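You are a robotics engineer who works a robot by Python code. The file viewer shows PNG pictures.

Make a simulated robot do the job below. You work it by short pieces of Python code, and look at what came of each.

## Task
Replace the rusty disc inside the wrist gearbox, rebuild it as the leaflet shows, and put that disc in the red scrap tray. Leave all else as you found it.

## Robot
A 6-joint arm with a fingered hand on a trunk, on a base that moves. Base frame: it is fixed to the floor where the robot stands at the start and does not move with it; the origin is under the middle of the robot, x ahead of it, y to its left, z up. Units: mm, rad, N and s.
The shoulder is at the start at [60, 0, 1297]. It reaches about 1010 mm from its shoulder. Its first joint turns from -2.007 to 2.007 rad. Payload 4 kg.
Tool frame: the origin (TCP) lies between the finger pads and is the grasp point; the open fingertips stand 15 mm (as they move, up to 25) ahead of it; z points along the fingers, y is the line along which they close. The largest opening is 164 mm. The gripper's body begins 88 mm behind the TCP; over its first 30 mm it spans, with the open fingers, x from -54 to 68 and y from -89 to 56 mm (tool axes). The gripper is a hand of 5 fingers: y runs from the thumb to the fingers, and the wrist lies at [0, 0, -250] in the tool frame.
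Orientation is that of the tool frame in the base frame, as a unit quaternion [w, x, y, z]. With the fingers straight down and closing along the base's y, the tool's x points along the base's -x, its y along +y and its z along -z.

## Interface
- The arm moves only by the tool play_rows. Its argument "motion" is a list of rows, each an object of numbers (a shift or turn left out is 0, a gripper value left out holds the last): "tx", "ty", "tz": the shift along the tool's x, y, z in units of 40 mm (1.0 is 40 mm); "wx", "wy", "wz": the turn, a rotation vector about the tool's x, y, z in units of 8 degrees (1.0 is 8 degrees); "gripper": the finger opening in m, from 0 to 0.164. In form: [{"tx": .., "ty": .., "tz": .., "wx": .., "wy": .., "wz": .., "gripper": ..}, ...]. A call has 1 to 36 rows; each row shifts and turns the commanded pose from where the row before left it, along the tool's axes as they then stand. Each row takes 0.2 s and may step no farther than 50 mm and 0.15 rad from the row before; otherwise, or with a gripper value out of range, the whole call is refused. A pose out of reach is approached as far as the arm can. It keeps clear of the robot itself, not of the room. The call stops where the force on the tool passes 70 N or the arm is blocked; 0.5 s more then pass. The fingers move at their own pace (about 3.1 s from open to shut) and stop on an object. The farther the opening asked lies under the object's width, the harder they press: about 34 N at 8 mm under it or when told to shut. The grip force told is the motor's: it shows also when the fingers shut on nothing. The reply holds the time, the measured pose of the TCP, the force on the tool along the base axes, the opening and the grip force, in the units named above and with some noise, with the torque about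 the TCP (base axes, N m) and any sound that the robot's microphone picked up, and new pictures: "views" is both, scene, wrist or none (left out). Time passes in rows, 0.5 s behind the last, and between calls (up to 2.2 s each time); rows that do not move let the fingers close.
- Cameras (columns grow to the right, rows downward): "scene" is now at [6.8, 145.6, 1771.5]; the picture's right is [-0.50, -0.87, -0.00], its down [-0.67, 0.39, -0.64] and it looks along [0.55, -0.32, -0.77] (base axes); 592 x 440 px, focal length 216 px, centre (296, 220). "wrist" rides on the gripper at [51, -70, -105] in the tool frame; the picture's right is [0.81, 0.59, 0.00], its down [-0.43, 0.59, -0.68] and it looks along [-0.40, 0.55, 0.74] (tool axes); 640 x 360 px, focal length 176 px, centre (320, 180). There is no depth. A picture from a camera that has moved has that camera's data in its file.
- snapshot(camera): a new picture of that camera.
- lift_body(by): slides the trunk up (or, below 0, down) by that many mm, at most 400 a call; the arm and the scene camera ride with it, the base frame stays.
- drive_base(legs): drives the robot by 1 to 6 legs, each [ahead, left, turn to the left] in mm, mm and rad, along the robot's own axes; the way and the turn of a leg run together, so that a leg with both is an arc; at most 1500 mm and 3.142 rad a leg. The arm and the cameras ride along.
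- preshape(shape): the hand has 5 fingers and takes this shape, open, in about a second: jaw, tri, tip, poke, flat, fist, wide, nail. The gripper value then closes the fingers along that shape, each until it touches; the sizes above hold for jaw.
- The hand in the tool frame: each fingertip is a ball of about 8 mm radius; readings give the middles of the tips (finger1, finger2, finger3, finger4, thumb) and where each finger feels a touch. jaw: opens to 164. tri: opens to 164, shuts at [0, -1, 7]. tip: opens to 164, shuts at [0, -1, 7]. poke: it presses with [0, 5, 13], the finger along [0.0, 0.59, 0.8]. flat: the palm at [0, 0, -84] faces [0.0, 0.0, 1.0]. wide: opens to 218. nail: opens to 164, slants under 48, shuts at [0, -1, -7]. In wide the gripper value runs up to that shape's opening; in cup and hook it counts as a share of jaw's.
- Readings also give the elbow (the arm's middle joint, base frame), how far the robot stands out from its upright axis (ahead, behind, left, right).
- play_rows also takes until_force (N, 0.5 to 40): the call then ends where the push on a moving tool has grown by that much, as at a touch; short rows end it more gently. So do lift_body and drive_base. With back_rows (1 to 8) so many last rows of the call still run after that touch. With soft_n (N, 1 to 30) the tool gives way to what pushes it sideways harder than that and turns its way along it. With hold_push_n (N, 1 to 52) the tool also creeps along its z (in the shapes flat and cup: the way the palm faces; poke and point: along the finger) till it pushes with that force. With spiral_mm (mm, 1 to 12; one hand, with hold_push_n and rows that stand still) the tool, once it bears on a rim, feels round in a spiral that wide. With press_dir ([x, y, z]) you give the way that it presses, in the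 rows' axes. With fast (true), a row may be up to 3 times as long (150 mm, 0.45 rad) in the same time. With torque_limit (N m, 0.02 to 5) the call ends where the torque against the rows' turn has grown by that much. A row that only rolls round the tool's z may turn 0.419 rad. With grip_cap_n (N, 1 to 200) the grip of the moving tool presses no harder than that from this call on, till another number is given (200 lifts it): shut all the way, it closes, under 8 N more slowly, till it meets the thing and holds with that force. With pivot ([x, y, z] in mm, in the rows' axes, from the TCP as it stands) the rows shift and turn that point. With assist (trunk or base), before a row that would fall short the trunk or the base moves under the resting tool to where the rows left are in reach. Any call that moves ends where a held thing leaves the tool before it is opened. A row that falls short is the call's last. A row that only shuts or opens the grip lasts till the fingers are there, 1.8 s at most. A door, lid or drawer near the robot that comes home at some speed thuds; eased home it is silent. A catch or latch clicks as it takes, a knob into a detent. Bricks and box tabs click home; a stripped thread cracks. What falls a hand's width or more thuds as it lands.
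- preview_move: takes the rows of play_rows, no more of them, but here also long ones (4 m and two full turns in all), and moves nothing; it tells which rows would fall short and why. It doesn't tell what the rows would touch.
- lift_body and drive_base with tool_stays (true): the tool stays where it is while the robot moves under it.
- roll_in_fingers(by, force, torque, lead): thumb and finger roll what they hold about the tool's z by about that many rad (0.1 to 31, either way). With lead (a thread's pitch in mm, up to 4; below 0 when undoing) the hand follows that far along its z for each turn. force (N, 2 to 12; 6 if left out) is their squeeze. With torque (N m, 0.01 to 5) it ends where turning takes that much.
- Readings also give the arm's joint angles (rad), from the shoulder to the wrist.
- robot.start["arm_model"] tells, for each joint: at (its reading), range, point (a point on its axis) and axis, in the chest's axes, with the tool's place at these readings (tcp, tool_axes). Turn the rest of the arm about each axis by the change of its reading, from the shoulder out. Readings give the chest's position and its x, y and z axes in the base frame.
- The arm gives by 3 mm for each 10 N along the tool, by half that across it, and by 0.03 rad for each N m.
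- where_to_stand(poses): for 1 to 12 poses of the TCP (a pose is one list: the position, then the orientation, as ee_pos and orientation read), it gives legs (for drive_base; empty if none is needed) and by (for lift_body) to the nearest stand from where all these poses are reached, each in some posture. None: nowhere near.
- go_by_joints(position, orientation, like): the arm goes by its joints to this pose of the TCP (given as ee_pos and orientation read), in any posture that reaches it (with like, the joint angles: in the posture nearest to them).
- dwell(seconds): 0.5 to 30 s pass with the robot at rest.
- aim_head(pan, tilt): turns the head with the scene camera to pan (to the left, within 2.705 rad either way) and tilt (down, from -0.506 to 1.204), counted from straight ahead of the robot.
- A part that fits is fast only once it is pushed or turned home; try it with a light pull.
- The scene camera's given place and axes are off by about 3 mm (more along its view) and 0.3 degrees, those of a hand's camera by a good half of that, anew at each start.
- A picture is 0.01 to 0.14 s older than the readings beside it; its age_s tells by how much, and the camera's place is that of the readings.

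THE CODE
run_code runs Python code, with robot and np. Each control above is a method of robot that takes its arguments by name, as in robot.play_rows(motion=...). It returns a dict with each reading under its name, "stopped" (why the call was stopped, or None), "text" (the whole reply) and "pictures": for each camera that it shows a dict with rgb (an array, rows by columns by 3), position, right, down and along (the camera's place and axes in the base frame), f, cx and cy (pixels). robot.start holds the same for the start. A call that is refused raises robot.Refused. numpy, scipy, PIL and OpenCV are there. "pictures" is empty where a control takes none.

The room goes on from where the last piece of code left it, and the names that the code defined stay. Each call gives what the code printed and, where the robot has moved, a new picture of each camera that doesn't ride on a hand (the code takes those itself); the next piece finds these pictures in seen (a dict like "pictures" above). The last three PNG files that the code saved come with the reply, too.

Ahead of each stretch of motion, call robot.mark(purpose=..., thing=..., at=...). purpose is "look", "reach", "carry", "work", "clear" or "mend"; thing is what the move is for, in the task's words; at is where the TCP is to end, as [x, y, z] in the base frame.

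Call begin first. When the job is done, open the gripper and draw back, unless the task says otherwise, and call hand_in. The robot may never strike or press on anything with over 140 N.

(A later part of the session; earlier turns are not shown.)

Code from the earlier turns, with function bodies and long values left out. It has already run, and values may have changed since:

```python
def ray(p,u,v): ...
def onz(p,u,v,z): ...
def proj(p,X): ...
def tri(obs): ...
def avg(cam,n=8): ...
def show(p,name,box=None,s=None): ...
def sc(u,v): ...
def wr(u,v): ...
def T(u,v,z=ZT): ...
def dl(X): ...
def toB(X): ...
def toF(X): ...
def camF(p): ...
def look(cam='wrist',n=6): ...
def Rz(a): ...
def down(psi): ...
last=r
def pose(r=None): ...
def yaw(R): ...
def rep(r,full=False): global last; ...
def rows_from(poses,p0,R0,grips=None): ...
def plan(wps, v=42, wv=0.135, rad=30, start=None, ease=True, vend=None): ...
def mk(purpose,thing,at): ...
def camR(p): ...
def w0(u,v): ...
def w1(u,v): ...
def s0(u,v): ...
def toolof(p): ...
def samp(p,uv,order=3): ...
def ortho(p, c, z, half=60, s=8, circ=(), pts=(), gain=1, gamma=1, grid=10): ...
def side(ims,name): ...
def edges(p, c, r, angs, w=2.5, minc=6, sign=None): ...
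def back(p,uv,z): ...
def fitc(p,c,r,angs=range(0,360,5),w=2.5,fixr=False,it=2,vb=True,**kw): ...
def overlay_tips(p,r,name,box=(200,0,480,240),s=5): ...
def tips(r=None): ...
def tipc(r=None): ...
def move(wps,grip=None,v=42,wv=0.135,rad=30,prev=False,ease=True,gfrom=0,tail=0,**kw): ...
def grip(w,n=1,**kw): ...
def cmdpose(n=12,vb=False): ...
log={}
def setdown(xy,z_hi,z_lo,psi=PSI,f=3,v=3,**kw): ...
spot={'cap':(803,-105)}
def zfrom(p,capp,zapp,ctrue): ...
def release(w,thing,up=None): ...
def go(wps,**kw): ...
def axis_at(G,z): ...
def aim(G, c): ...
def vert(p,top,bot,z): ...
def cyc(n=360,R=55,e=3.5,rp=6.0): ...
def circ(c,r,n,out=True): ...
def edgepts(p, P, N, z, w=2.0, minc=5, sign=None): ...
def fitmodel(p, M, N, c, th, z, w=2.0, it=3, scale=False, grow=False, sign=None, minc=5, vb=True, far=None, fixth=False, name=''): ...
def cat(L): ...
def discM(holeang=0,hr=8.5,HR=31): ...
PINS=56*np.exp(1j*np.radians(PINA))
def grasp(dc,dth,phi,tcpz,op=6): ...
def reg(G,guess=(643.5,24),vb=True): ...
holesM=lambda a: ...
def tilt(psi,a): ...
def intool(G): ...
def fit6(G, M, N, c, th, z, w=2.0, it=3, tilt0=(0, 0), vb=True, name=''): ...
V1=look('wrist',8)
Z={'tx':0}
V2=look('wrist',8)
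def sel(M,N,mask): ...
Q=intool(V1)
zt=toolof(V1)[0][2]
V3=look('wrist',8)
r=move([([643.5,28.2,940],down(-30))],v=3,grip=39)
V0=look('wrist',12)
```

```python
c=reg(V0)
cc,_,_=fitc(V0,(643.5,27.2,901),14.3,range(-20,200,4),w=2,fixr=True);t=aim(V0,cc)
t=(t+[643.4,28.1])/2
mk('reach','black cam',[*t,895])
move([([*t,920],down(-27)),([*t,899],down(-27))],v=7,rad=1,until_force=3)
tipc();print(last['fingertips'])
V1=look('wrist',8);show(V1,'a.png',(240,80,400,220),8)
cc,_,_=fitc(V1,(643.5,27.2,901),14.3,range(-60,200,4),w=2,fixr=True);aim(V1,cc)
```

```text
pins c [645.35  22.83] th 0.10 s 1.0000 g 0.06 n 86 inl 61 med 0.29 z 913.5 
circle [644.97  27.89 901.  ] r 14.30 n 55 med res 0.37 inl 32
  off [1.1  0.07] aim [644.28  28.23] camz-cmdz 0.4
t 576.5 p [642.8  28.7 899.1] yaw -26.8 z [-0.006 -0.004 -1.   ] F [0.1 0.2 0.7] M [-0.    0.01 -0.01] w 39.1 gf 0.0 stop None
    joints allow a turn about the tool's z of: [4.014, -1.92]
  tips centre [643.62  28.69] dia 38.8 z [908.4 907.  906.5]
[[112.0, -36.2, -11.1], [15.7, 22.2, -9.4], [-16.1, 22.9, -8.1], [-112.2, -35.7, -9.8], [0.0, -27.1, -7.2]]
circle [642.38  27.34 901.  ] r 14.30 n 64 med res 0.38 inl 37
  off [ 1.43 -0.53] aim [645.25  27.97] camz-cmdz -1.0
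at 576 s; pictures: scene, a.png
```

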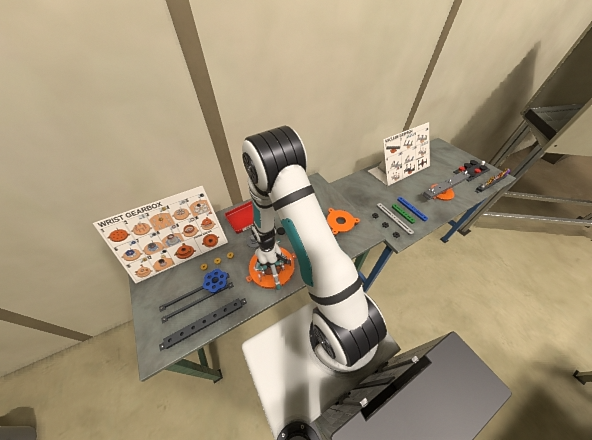

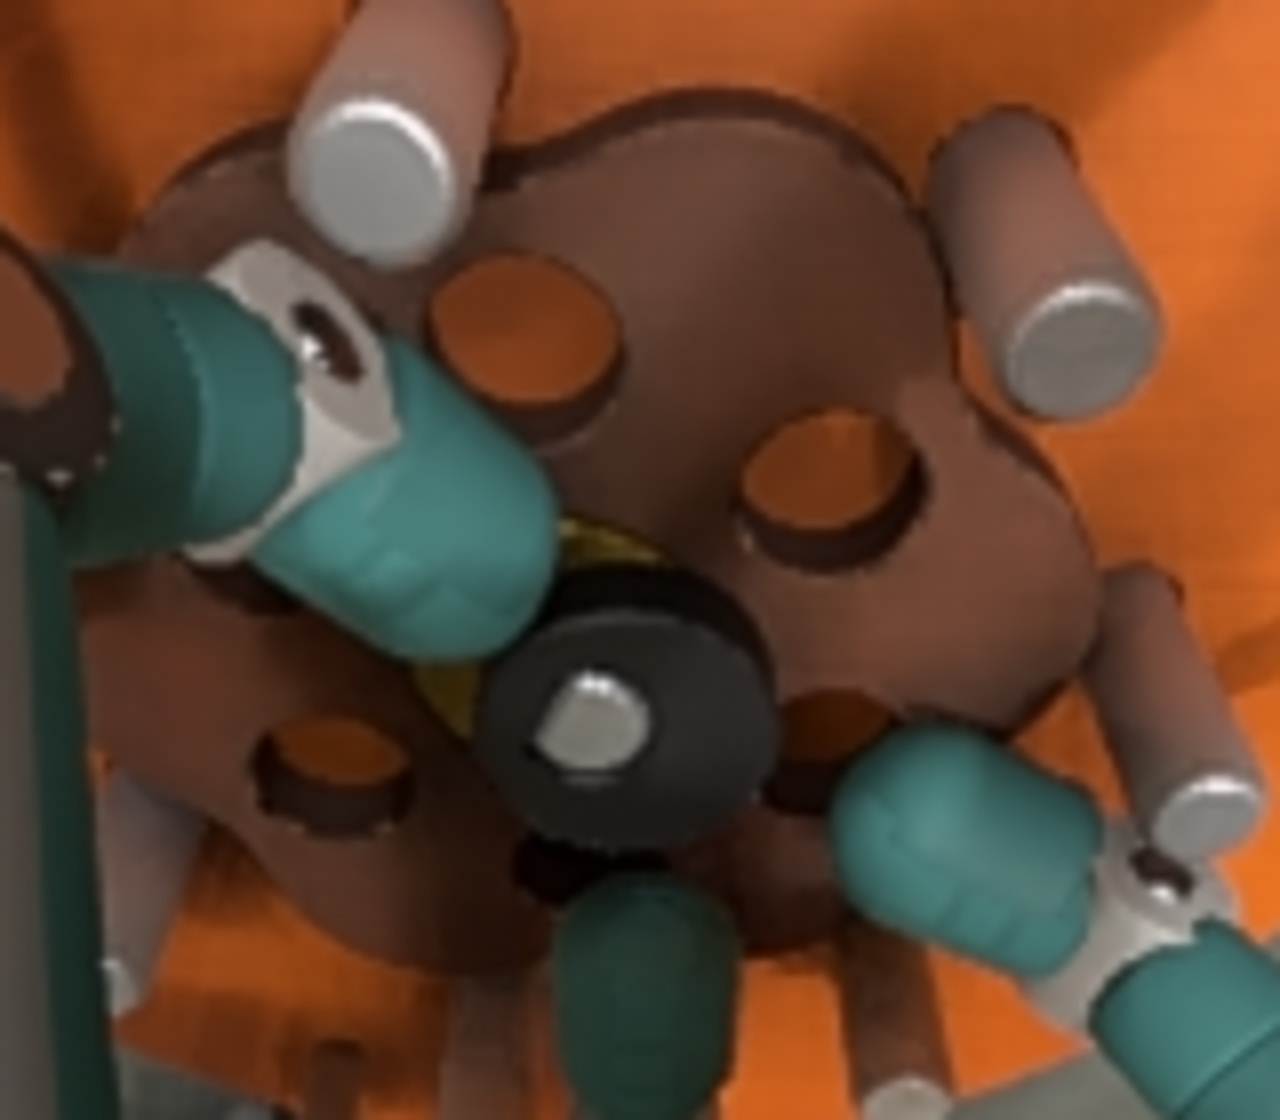

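```python
p0,R0=cmdpose()
rows=rows_from([(p0+[0.7,-0.3,-3],R0)],p0,R0)+[Z]*6+[{'gripper':0.0}]+[Z]*2
r=rep(robot.play_rows(motion=rows,hold_push_n=3,grip_cap_n=5))
tipc();cmdpose(vb=True);print(r['fingertips'])
V2=look('wrist',8);show(V2,'a.png',(240,80,400,220),8)
```

```text
t 579.2 p [644.5  29.1 892.2] yaw -26.8 z [-0.004 -0.002 -1.   ] F [1.6 3.  2.2] M [-0.01 -0.02 -0.01] w 30.3 gf 5.3 stop None
    mean force: [0.59, 0.45, 1.46]
    touch: [-, [8.9, 10.9, -5.2], [-9.6, 14.8, -4.6], -, [0.3, -15.1, -8.9]]
    joints allow a turn about the tool's z of: [4.014, -1.92]
  tips centre [644.88  27.66] dia 27.8 z [899.7 901.  901.1]
  cmd [643.64  28.44 890.37] yaw -27.0 [ 0.e+00  6.e-04 -1.e+00] meas-cmd [0.9 0.6 1.8]
[[107.5, -36.0, -7.0], [11.9, 16.6, -7.5], [-12.4, 17.5, -8.9], [-104.1, -34.2, -3.2], [-0.4, -23.0, -8.8]]
at 579 s; pictures: scene, a.png
```

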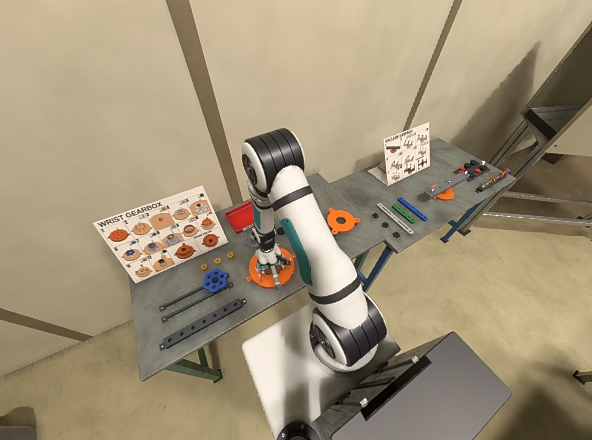

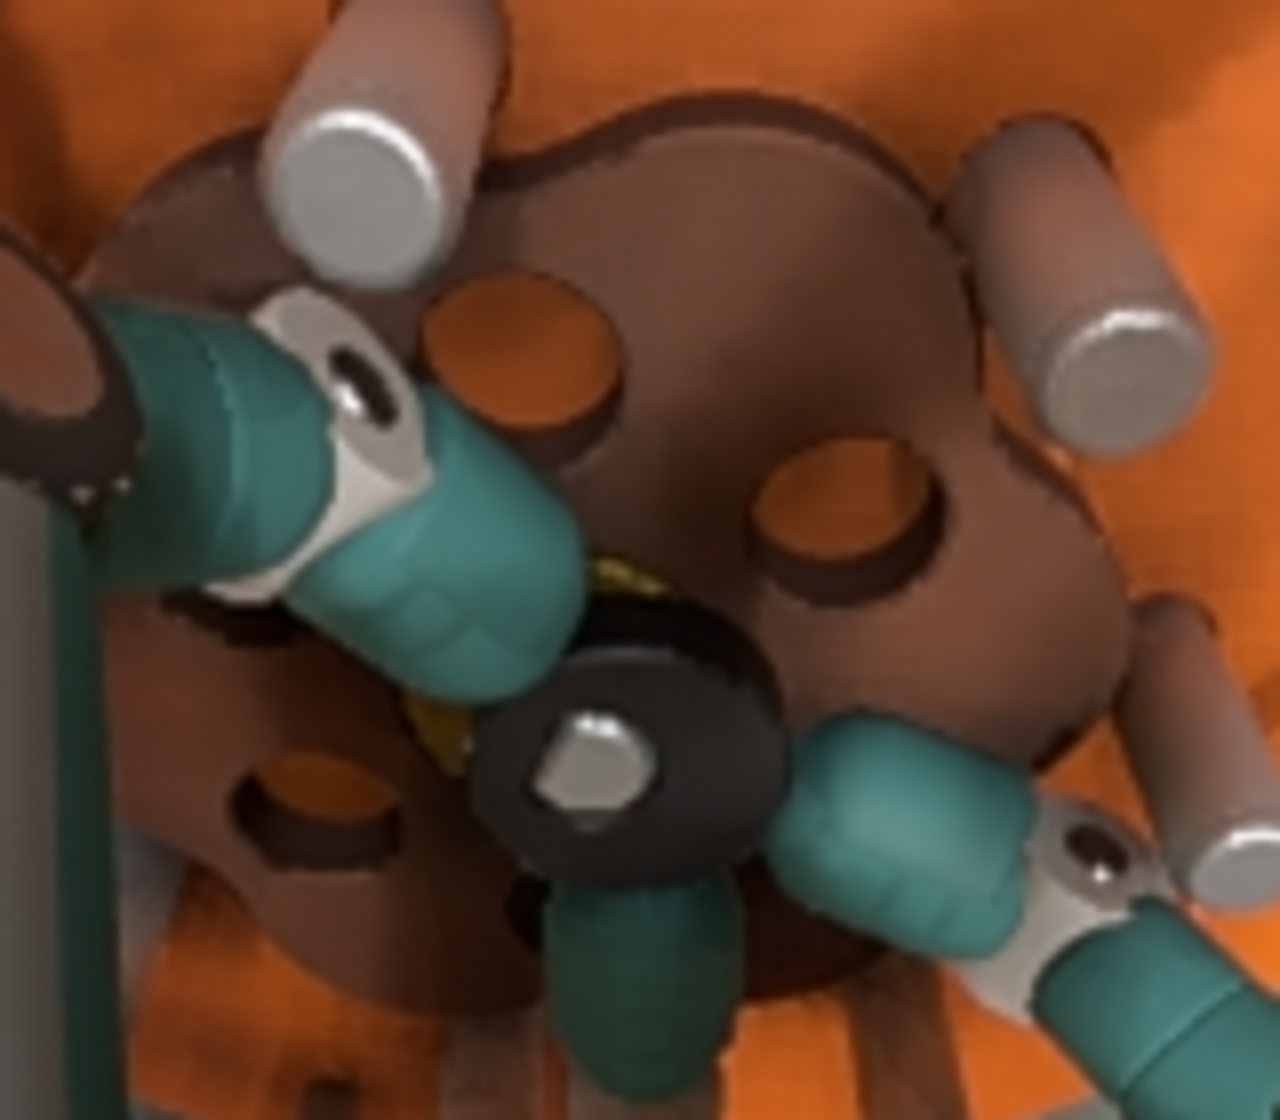

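```python
log['cam_grip']=(pose(),cmdpose(),last['fingertips'],V2)
mk('work','black cam',[644,29,908])
r=move([([644.1,29.1,909],down(-27))],v=4,ease=True,tail=2,until_force=10)
tipc();print(r['fingertips'])
V3=look('wrist',8);show(V3,'a.png',(240,80,400,220),8)
```

```text
t 580.7 p [644.7  29.1 900.8] yaw -26.8 z [-0.006 -0.004 -1.   ] F [ 0.2 -0.7  0.3] M [ 0.01 -0.01  0.  ] w 25.2 gf 5.3 stop stopped in row 5: the held thing left the tool; the commanded pose is now the measured one
    joints allow a turn about the tool's z of: [4.014, -1.92]
    stopped in row 5: the held thing left the tool; the commanded pose is now the measured one
  tips centre [644.4   26.42] dia 20.9 z [909.6 909.2 909.4]
[[93.5, -31.0, 2.0], [9.4, 12.8, -8.8], [-9.4, 13.8, -8.5], [-95.2, -31.3, 2.4], [-0.2, -21.0, -8.5]]
at 581 s; pictures: scene, a.png
```

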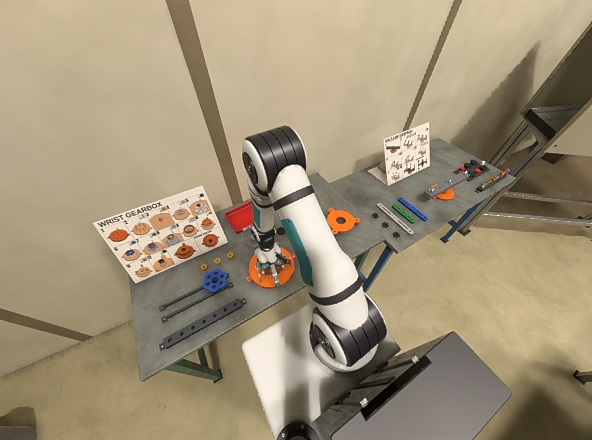

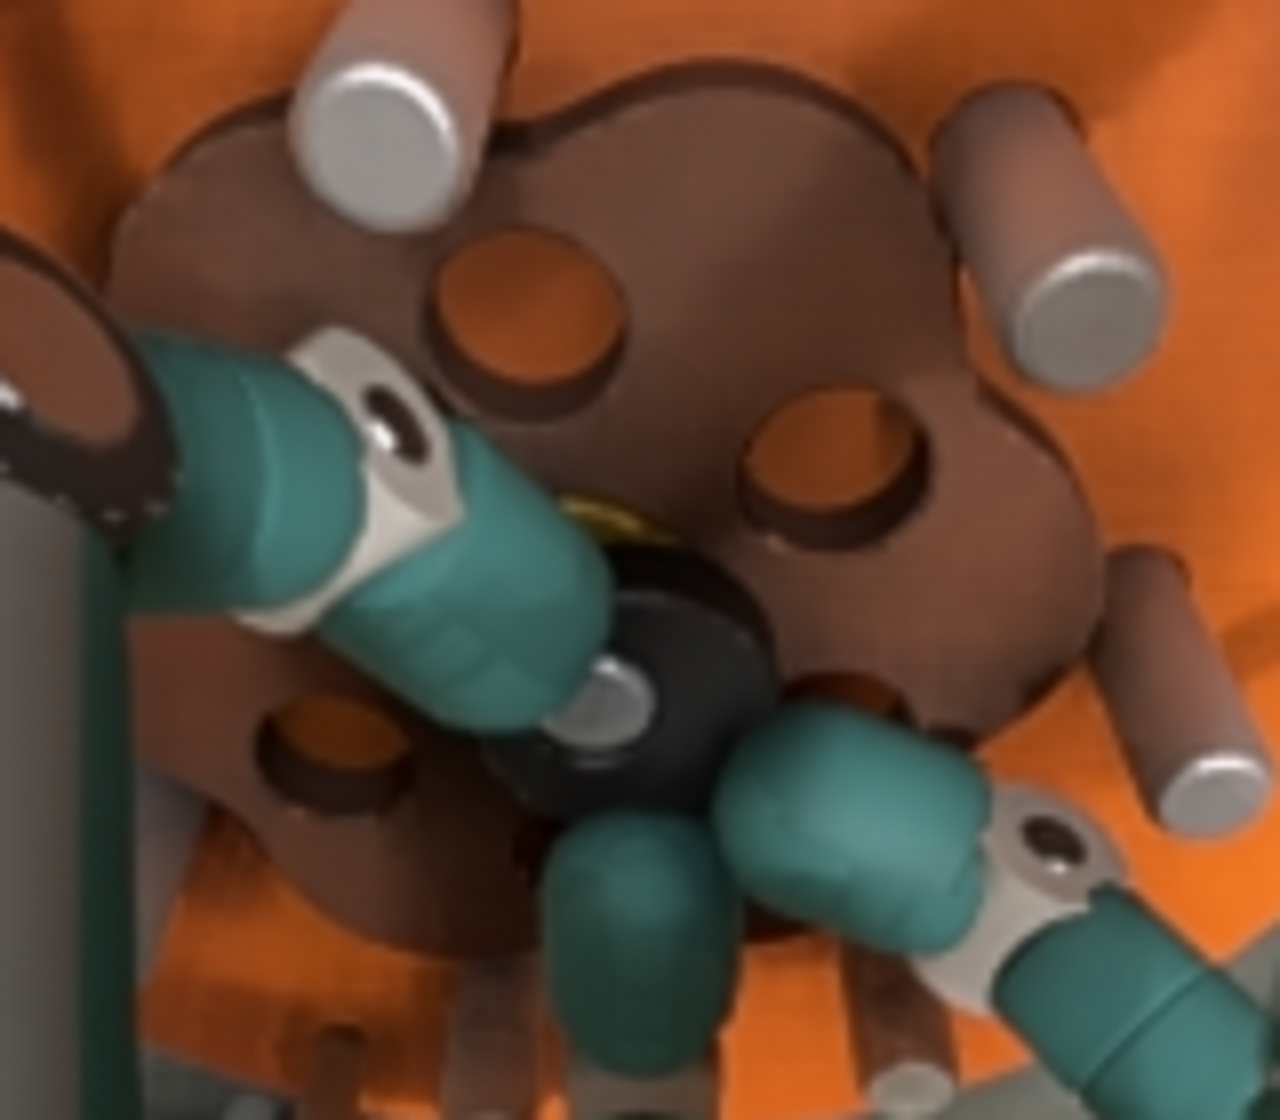

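```python
RM=cat([holesM(30),cyc(240,56,3.75,7)])
def visible(Q,M,N,x,z):
    return M,N
for nm,G in(('V1',V1),('V2',V2),('V3',V3)):
    Q=intool(G);zt=toolof(G)[0][2];print(nm,'toolz %.1f'%zt)
    x=fit6(Q,*RM,(3.7,-6.5),27.5,892-zt,w=2.5,name=' rusty')
    o=fitmodel(Q,*RM,x[:2],np.degrees(x[3]),x[2],scale=True,name=' flat')
Q=intool(V2)
side([ortho(Q,(0,0),10,22,16,gamma=.45,grid=5),ortho(intool(V1),(0,0),3.5,22,16,gamma=.45,grid=5)],'a.png')
show(V1,'b.png',(225,100,335,190),12)
```

```text
V1 toolz 898.1
 rusty c [ 4.48 -7.2  -7.19] th 27.33 tilt [ 0.24 -0.84] n 353 inl 181
 flat c [ 4.84 -7.18] th 27.77 s 1.0048 g 0.00 n 351 inl 200 med 0.37 z -7.18939019756415 z_scale -6.6
V2 toolz 890.1
 rusty c [ 3.13 -8.36  1.  ] th 27.86 tilt [ 0.39 -0.44] n 332 inl 173
 flat c [ 3.35 -8.3 ] th 28.03 s 1.0051 g 0.00 n 330 inl 193 med 0.35 z 1.0035677472202449 z_scale 1.5
V3 toolz 900.0
 rusty c [ 3.26 -8.19 -8.36] th 27.57 tilt [ 0.5  -0.67] n 333 inl 183
 flat c [ 3.56 -8.04] th 28.12 s 1.0051 g 0.00 n 328 inl 198 med 0.33 z -8.360769059079914 z_scale -7.8
at 581 s; pictures: a.png, b.png
```

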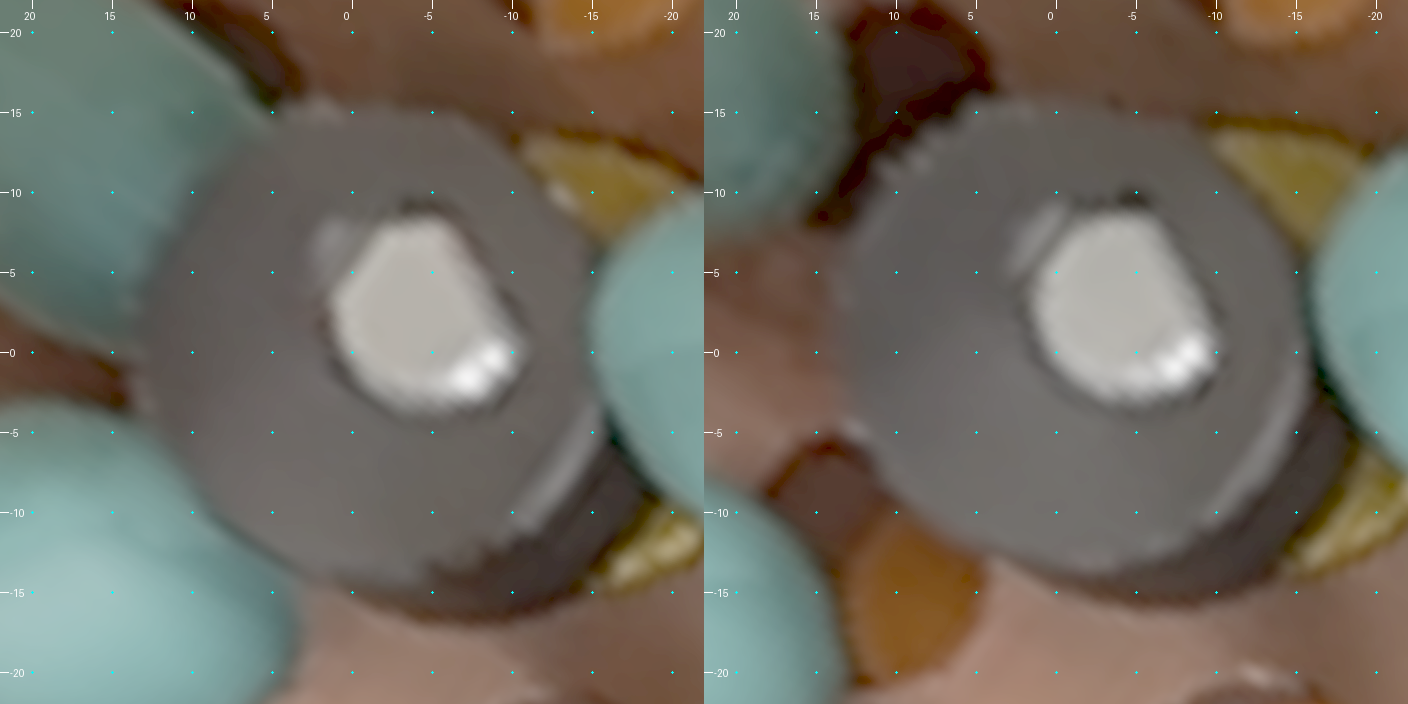

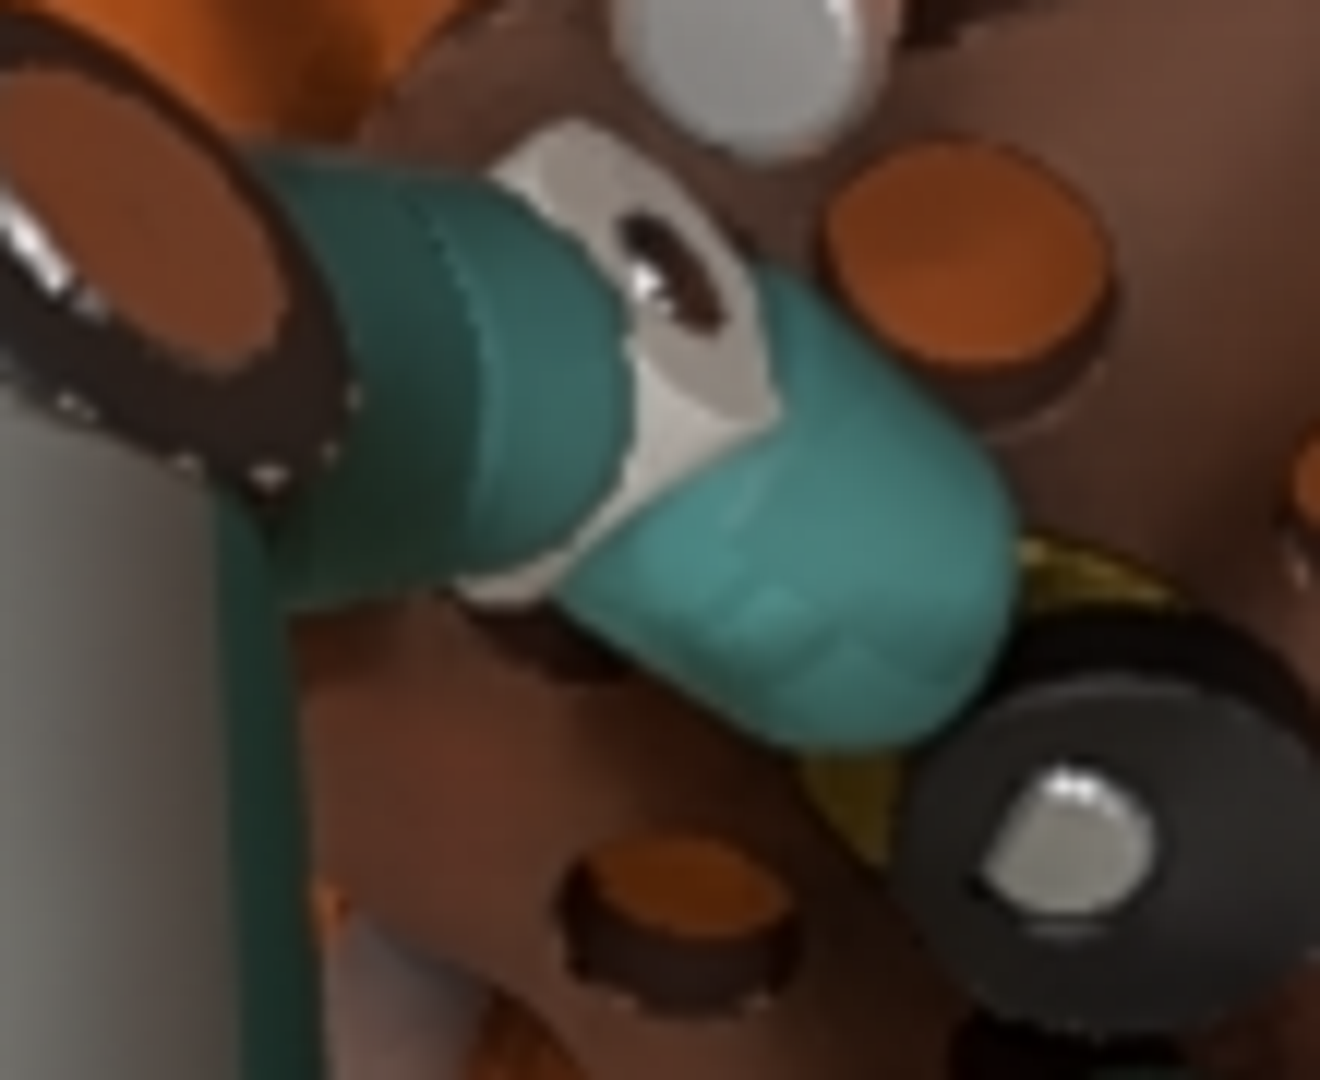

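```python
mk('mend','black cam',[644.1,29.4,891])
move([([644.1,29.4,900.5],down(-27))],v=2,grip=39,tail=3,ease=False)
p0,R0=cmdpose()
rows=rows_from([(p0+[0,0,-3],R0),(p0+[0,0,-6],R0)],p0,R0)+[Z]*6+[{'gripper':0.0}]+[Z]*3
r=rep(robot.play_rows(motion=rows,hold_push_n=5,grip_cap_n=12))
tipc();cmdpose(vb=True);print(r['fingertips'])
V2=look('wrist',8);show(V2,'a.png',(240,80,400,220),8)
x=fit6(intool(V2),*RM,(3.5,-7.5),27.5,1,w=2.5,name=' rusty')
```

```text
t 582.2 p [642.   28.9 901.1] yaw -26.8 z [-0.006 -0.004 -1.   ] F [ 0.8 -1.   0. ] M [-0.    0.06  0.01] w 39.8 gf 0.1 stop None
    mean force: [-0.06, -0.19, 0.06]
    joints allow a turn about the tool's z of: [4.014, -1.92]
t 585.1 p [642.6  29.3 890.2] yaw -26.8 z [-0.004 -0.002 -1.   ] F [-0.4  0.9  3.9] M [-0.01  0.01 -0.01] w 27.0 gf 6.8 stop None
    mean force: [0.5, -0.03, 4.38]
    touch: [-, [8.0, 10.6, -7.4], [-11.2, 14.3, -4.1], -, [-1.7, -16.0, -1.8]]
    joints allow a turn about the tool's z of: [4.014, -1.92]
  tips centre [643.29  28.16] dia 24.8 z [898.6 899.4 899.4]
  cmd [643.6   29.36 889.48] yaw -27.0 [-0.0021  0.0012 -1.    ] meas-cmd [-1.  -0.1  0.7]
[[106.7, -35.2, -6.1], [11.4, 15.4, -8.4], [-12.0, 16.5, -9.3], [-106.6, -36.2, -6.8], [0.1, -21.1, -9.1]]
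 rusty c [ 4.45 -8.57  1.61] th 28.04 tilt [ 0.22 -0.16] n 329 inl 178
at 585 s; pictures: scene, a.png
```

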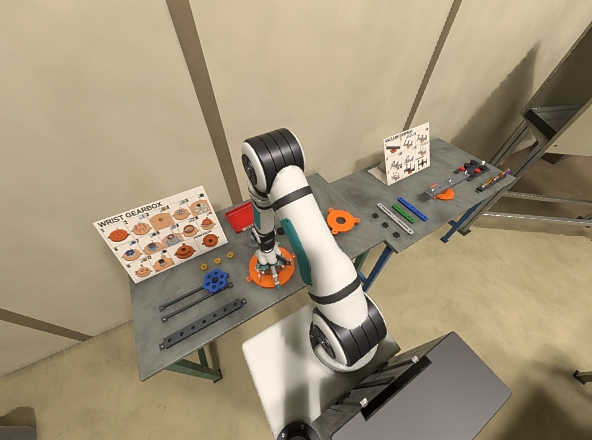

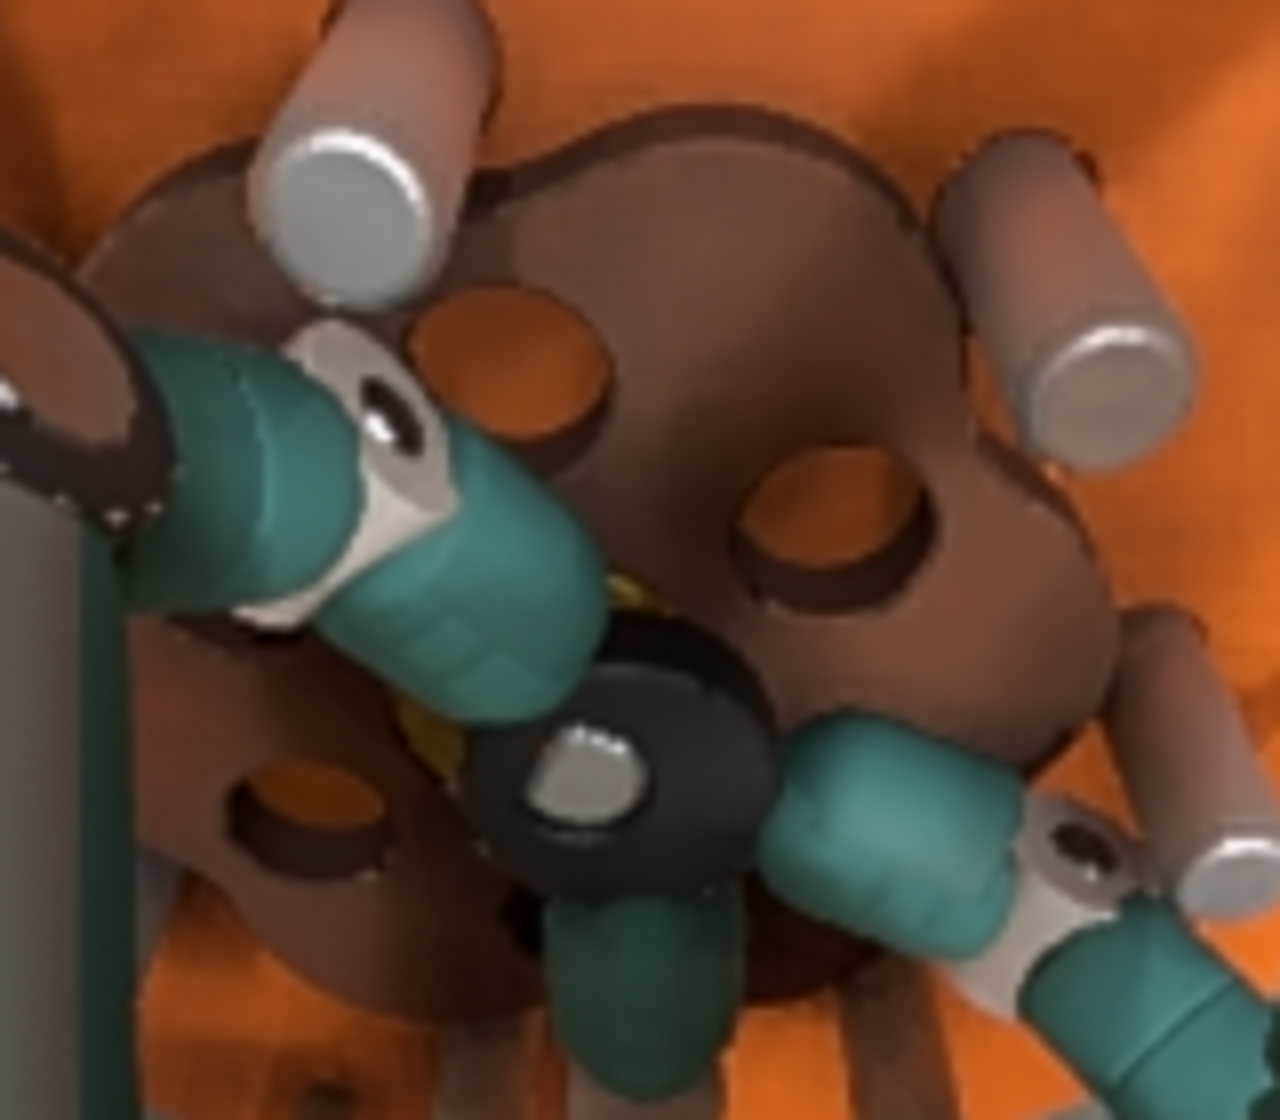

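```python
log['cam_grip']=(pose(),cmdpose(),last['fingertips'],V2)
p0,R0=cmdpose()
mk('work','black cam',p0+[0,0,18])
r=move([(p0+[0,0,4.5],down(-27))],v=1.5,ease=False,tail=3)
tipc();print(r['fingertips'])
V3=look('wrist',8);show(V3,'a.png',(240,80,400,220),8)
x=fit6(intool(V3),*RM,(4,-8),27.5,-2,w=2.5,name=' rusty')
```

```text
t 586.7 p [644.3  28.5 894.1] yaw -26.8 z [-0.004 -0.004 -1.   ] F [-0.5  0.5 -0.6] M [-0.03 -0.01 -0.03] w 24.6 gf 8.5 stop None
    mean force: [0.44, 0.67, -0.43]
    touch: [-, [6.7, 11.1, -7.9], [-9.9, 12.2, -7.6], -, [-3.7, -15.1, -2.2]]
    joints allow a turn about the tool's z of: [4.014, -1.92]
  tips centre [645.74  26.63] dia 22.2 z [902.1 903.3 902.3]
[[89.4, -28.6, 4.8], [10.0, 13.8, -8.1], [-11.1, 15.8, -9.3], [-90.5, -28.9, 5.1], [-0.5, -20.1, -8.1]]
 rusty c [ 4.39 -8.58 -1.8 ] th 27.76 tilt [ 0.08 -0.33] n 320 inl 168
at 587 s; pictures: scene, a.png
```

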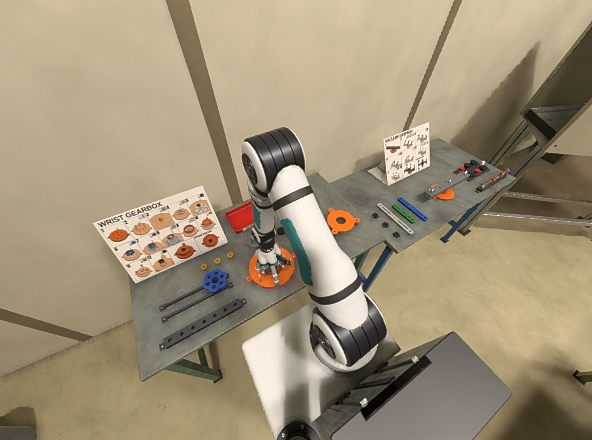

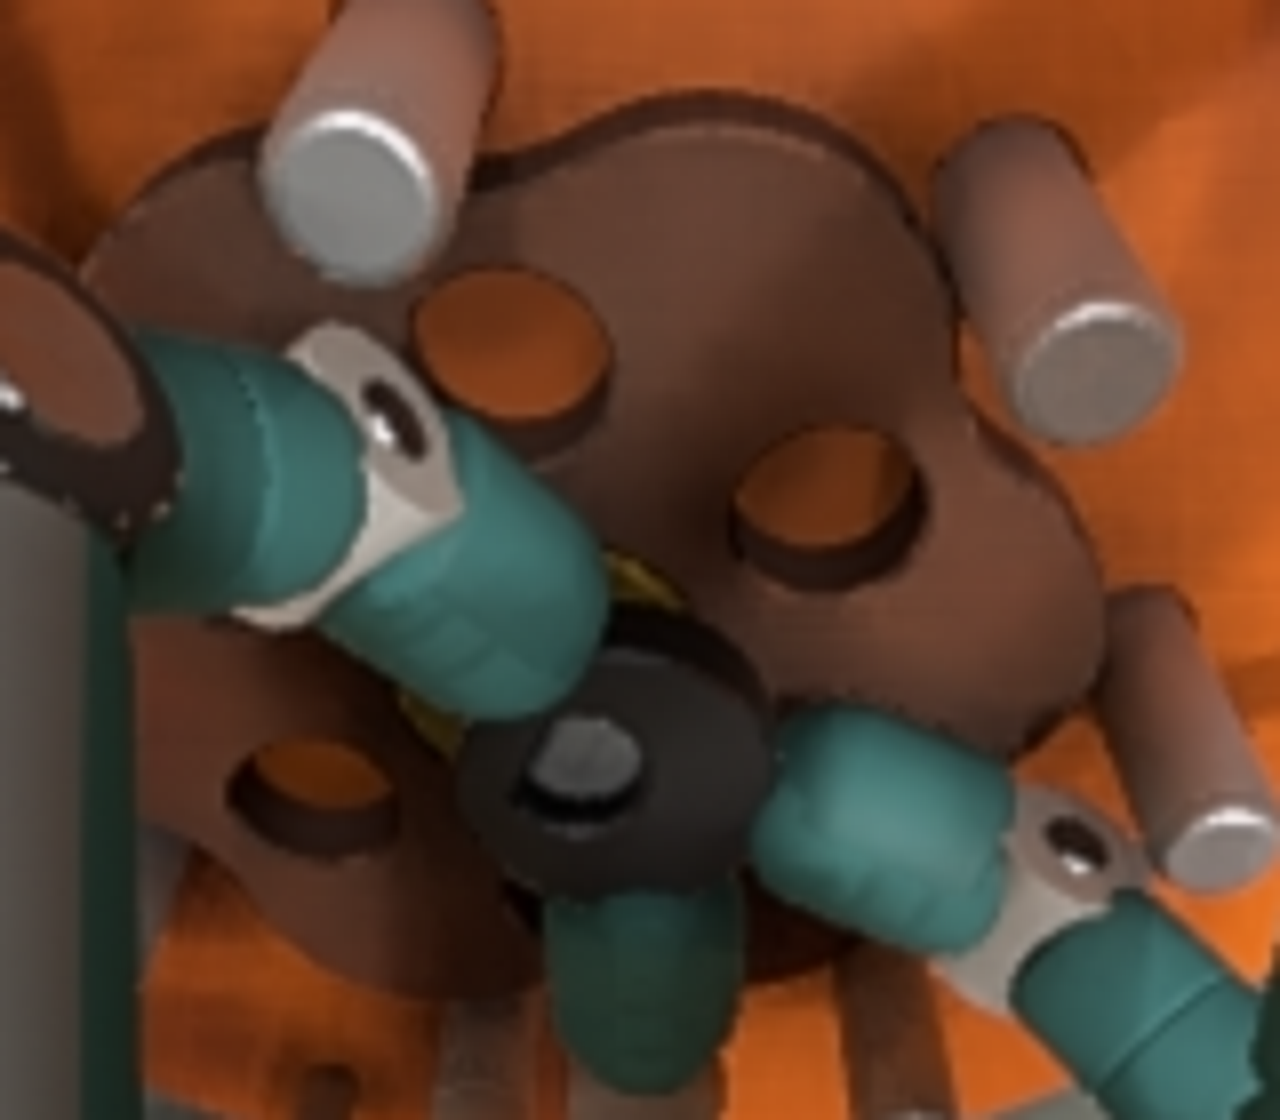

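```python
p0,R0=cmdpose()
r=move([(p0+[0,0,12],down(-27))],v=3,ease=True,tail=1,until_force=6)
tipc();print(r['fingertips'])
V4=look('wrist',8);show(V4,'a.png',(240,80,400,220),8)
side([ortho(intool(V3),(0,0),10.5,22,16,gamma=.45,grid=5),ortho(intool(V4),(0,0),10.5,22,16,gamma=.45,grid=5)],'b.png')
```

```text
t 588.3 p [642.   28.  906.3] yaw -26.8 z [-0.006 -0.002 -1.   ] F [-0.3  0.1 -1.3] M [-0.   -0.02  0.  ] w 24.0 gf 9.2 stop None
    touch: [-, [7.3, 11.0, -7.7], [-9.9, 11.6, -7.7], -, [-4.1, -15.1, -2.1]]
    joints allow a turn about the tool's z of: [4.014, -1.92]
  tips centre [644.11  26.04] dia 22.8 z [914.4 914.1 914.5]
[[89.2, -29.2, 5.6], [10.0, 13.8, -8.1], [-11.9, 16.2, -7.9], [-88.7, -28.8, 5.6], [-0.5, -20.1, -8.1]]
at 588 s; pictures: scene, a.png, b.png
```

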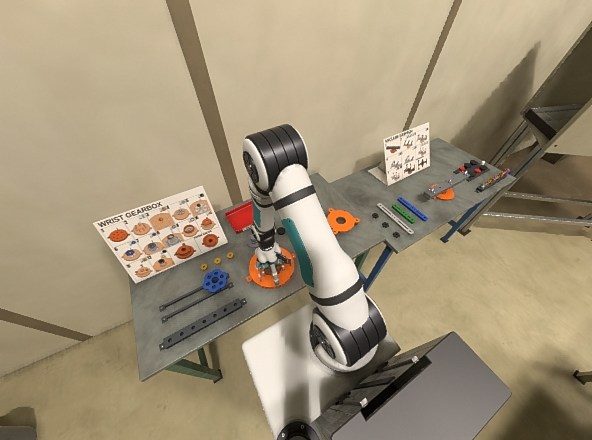

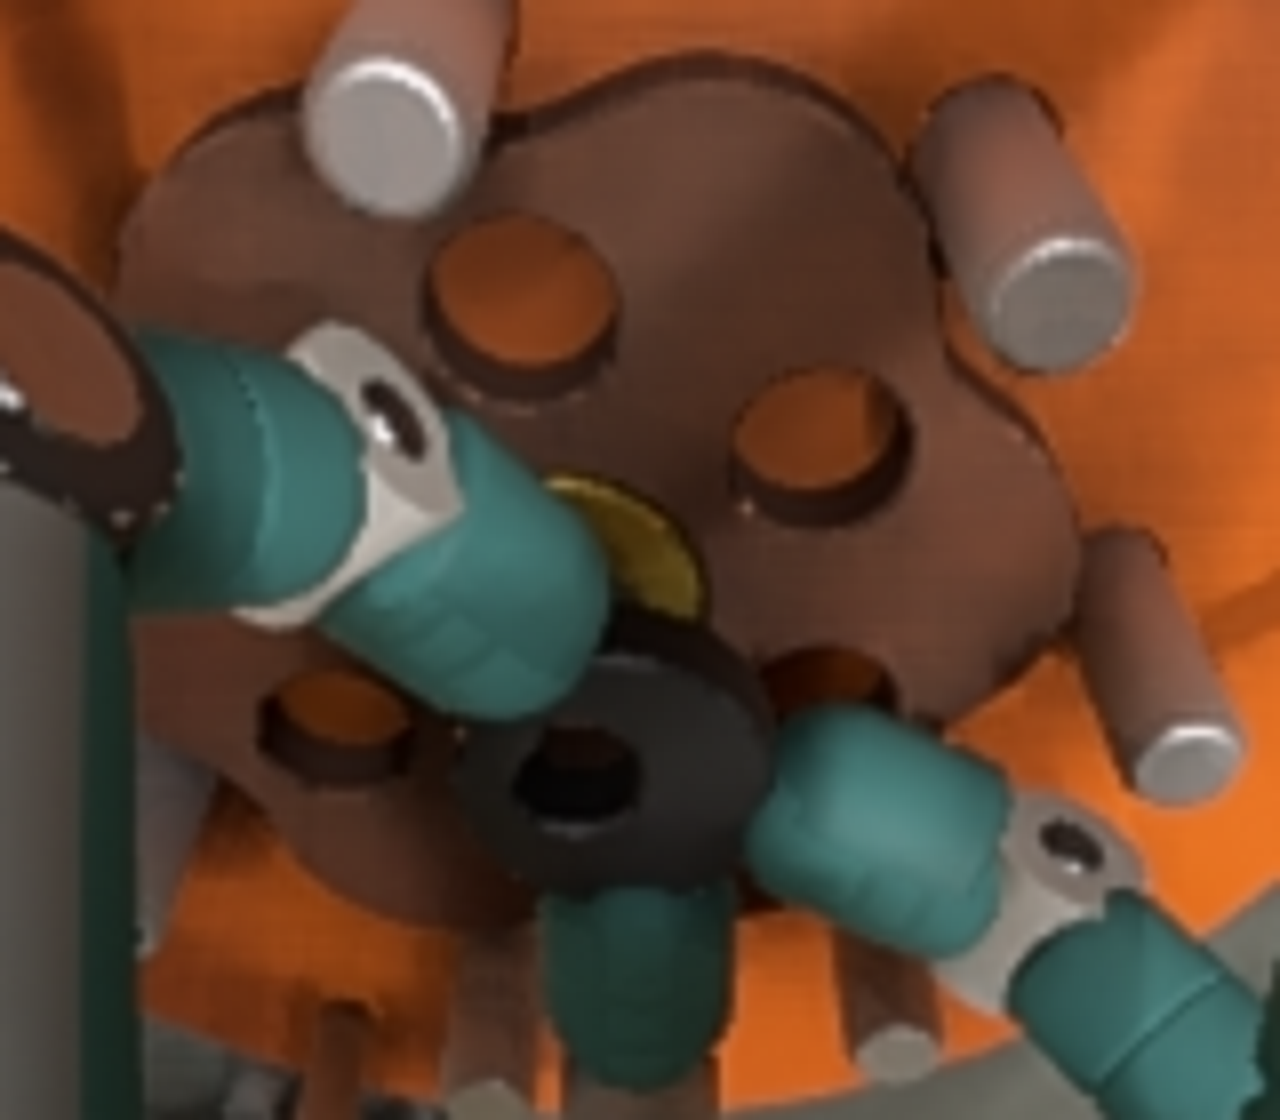

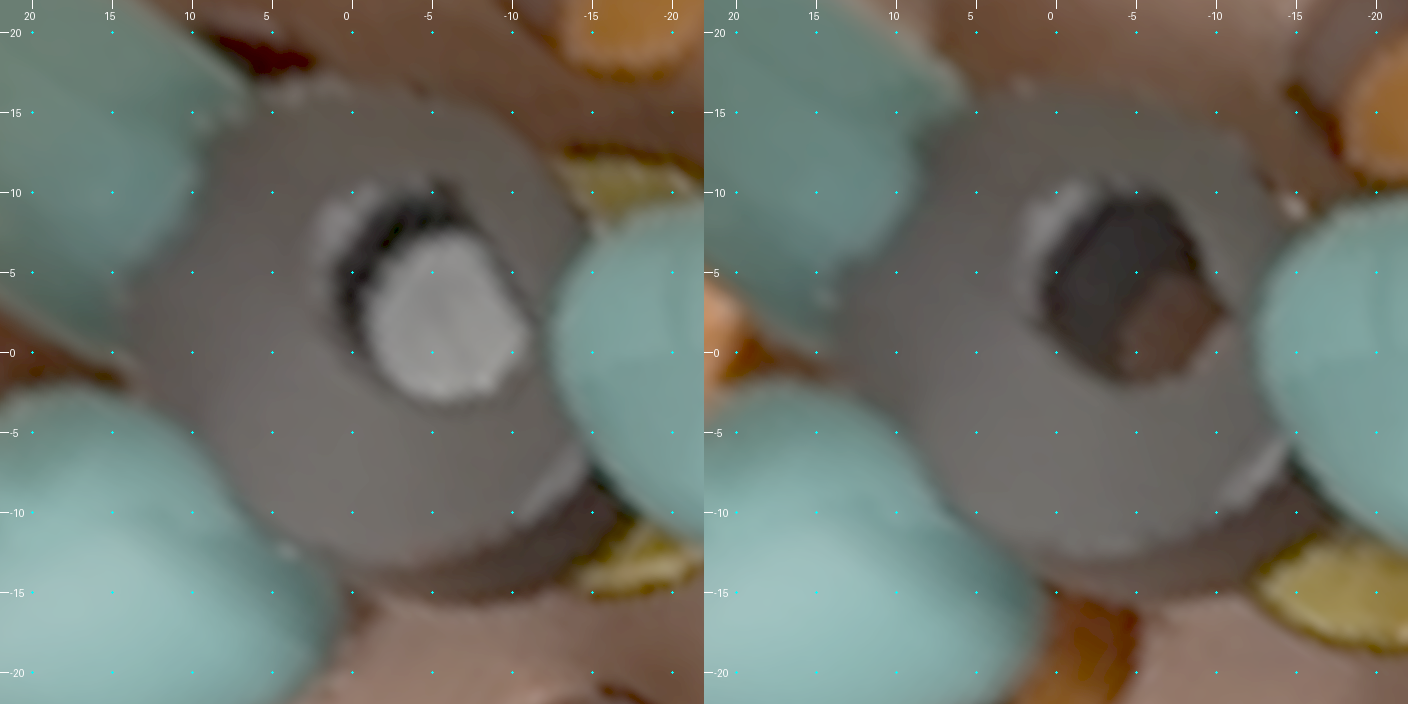

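```python
log['cam_up']=V4
H=log['hub_rel'];hc,_,_=fitc(H,(808.5,40,916.5),14.6,range(0,360,4),w=2.5);print(toolof(H)[0])
Q=intool(V4);ci,_,_=fitc(Q,(2,-1,10.5),14.3,list(range(-60,25,4))+list(range(160,235,4)),w=2,fixr=True)
off=Rz(-92)[:2,:2]@ci[:2];print(off)
spot['cam']=np.array([808.4,40.3])-off
mk('carry','black cam',[*spot['cam'],917])
p0,R0=cmdpose()
move([([*p0[:2],968],down(-30)),([*spot['cam'],968],down(-90)),([*spot['cam'],928],down(-92))],v=24,wv=0.13,rad=22)
tipc()
K0=look('wrist',8);show(K0,'a.png',(240,60,400,220),7)
fc,_,_=fitc(K0,(808.5,40,889),38,range(60,230,3),w=3)
ci,_,_=fitc(K0,(808.5,40,toolof(K0)[0][2]+10.5),14.3,range(0,360,4),w=2,fixr=True)
fitc(H,(808.5,40,889),38,range(60,230,3),w=3)
```

```text
circle [806.08  40.47 916.5 ] r 14.59 n 89 med res 0.10 inl 76
[807.15584953  40.00836361 913.42138842]
circle [ 1.73 -2.7  10.5 ] r 14.30 n 40 med res 0.22 inl 30
[-2.75862432 -1.63362504]
t 591.7 p [811.2  41.7 928.7] yaw -92.2 z [-0.004  0.001 -1.   ] F [-0.1  0.2 -0.5] M [-0.03 -0.04 -0.01] w 24.1 gf 11.5 stop None
    touch: [-, [6.6, 10.6, -7.9], [-10.3, 12.2, -7.4], -, [-4.6, -15.0, -2.4]]
    joints allow a turn about the tool's z of: [2.793, -2.967]
  tips centre [810.28  39.02] dia 22.8 z [936.7 936.5 936.9]
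circle [805.53  40.4  889.  ] r 38.30 n 55 med res 0.22 inl 38
circle [808.13  37.39 937.59] r 14.30 n 87 med res 0.70 inl 37
circle [804.27  42.99 889.  ] r 37.10 n 56 med res 0.38 inl 34
at 592 s; pictures: scene, a.png
```

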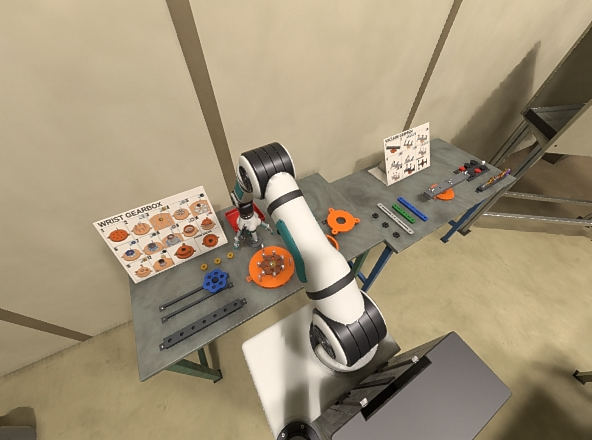

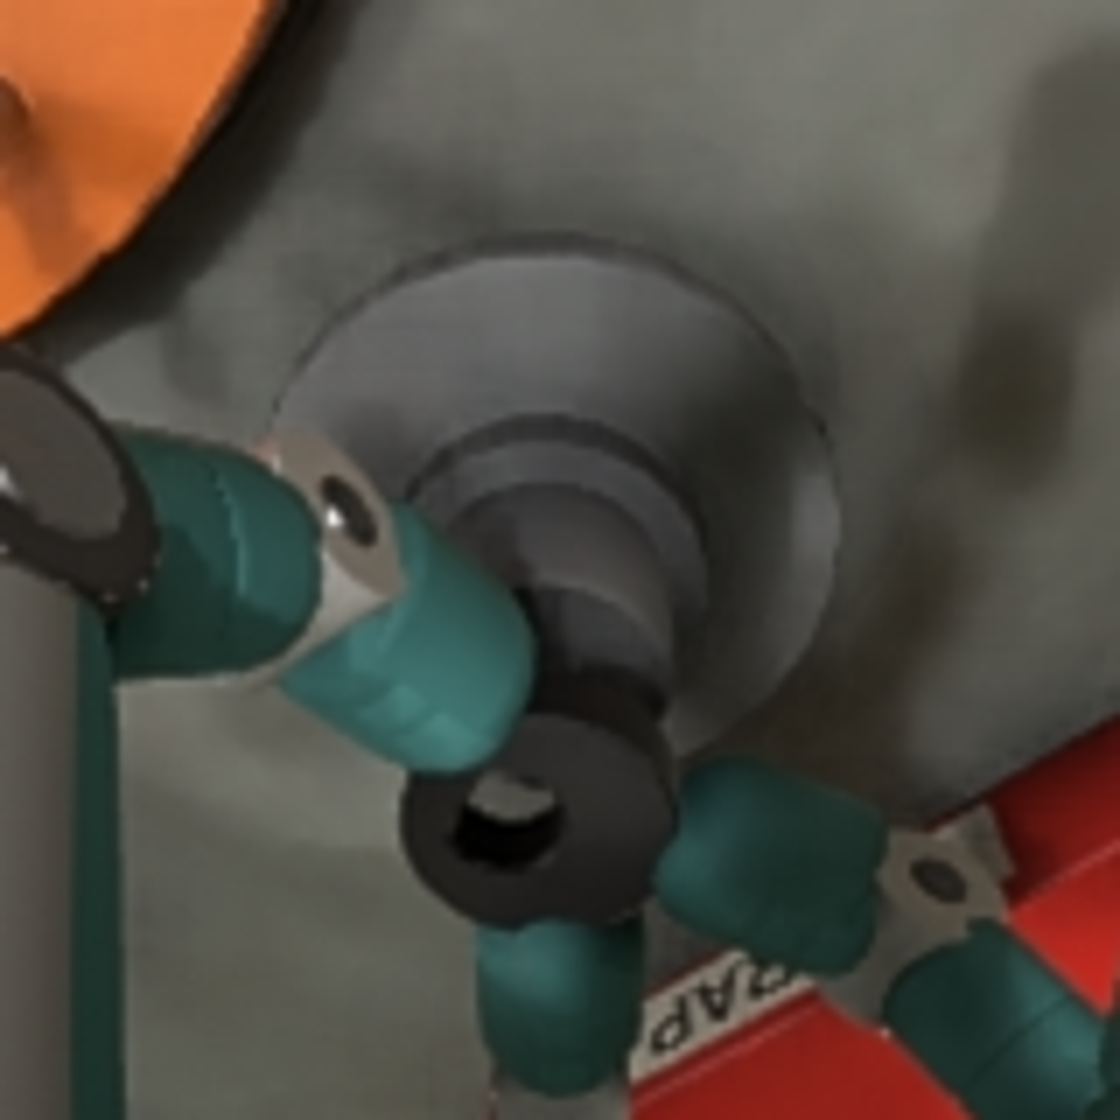

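```python
print(list(log.keys()))
K1=look('wrist',4); show(K1,'k1',None,2) if False else None
```

```text
['cap_grip', 'cap_set', 'cap_rel', 'nutB_off', 'nutB_set', 'nutB_rel', 'nutL_set', 'nutL_rel', 'nutR_set', 'nutR_rel', 'cover_grip', 'cover_set', 'cover_rel', 'inside0', 'inside1', 'ring_grip', 'ring_set', 'ring_rel', 'inside2', 'bear_grip', 'bear_up', 'bear_set', 'bear_rel', 'inside3', 'hub_grip', 'hub_up', 'hub_set', 'hub_setpic', 'hub_rel', 'inside4', 'blue0', 'blue_grip', 'blue_fell', 'cam0', 'cam_grip', 'cam_up']
at 592 s; pictures: none, as the robot has not moved
```

```python
K1=look('wrist',6); show(K1,'k1.png',None,2)
side([ortho(K1,(807,39),916.5,45,8,gamma=.7,circ=[(806.3,40,14.65)]),ortho(K1,(807,39),938.5,45,8,gamma=.6,circ=[(808.1,37.4,14.25)])],'k1o.png')
cmdpose(vb=True);print(toolof(K1)[0])
```

```text
cmd [811.35  41.67 927.78] yaw -92.1 [-0.0012  0.0018 -1.    ] meas-cmd [-0.2  0.   0.9]
[809.7550333   39.62953539 927.08605877]
at 592 s; pictures: scene, k1.png, k1o.png
```

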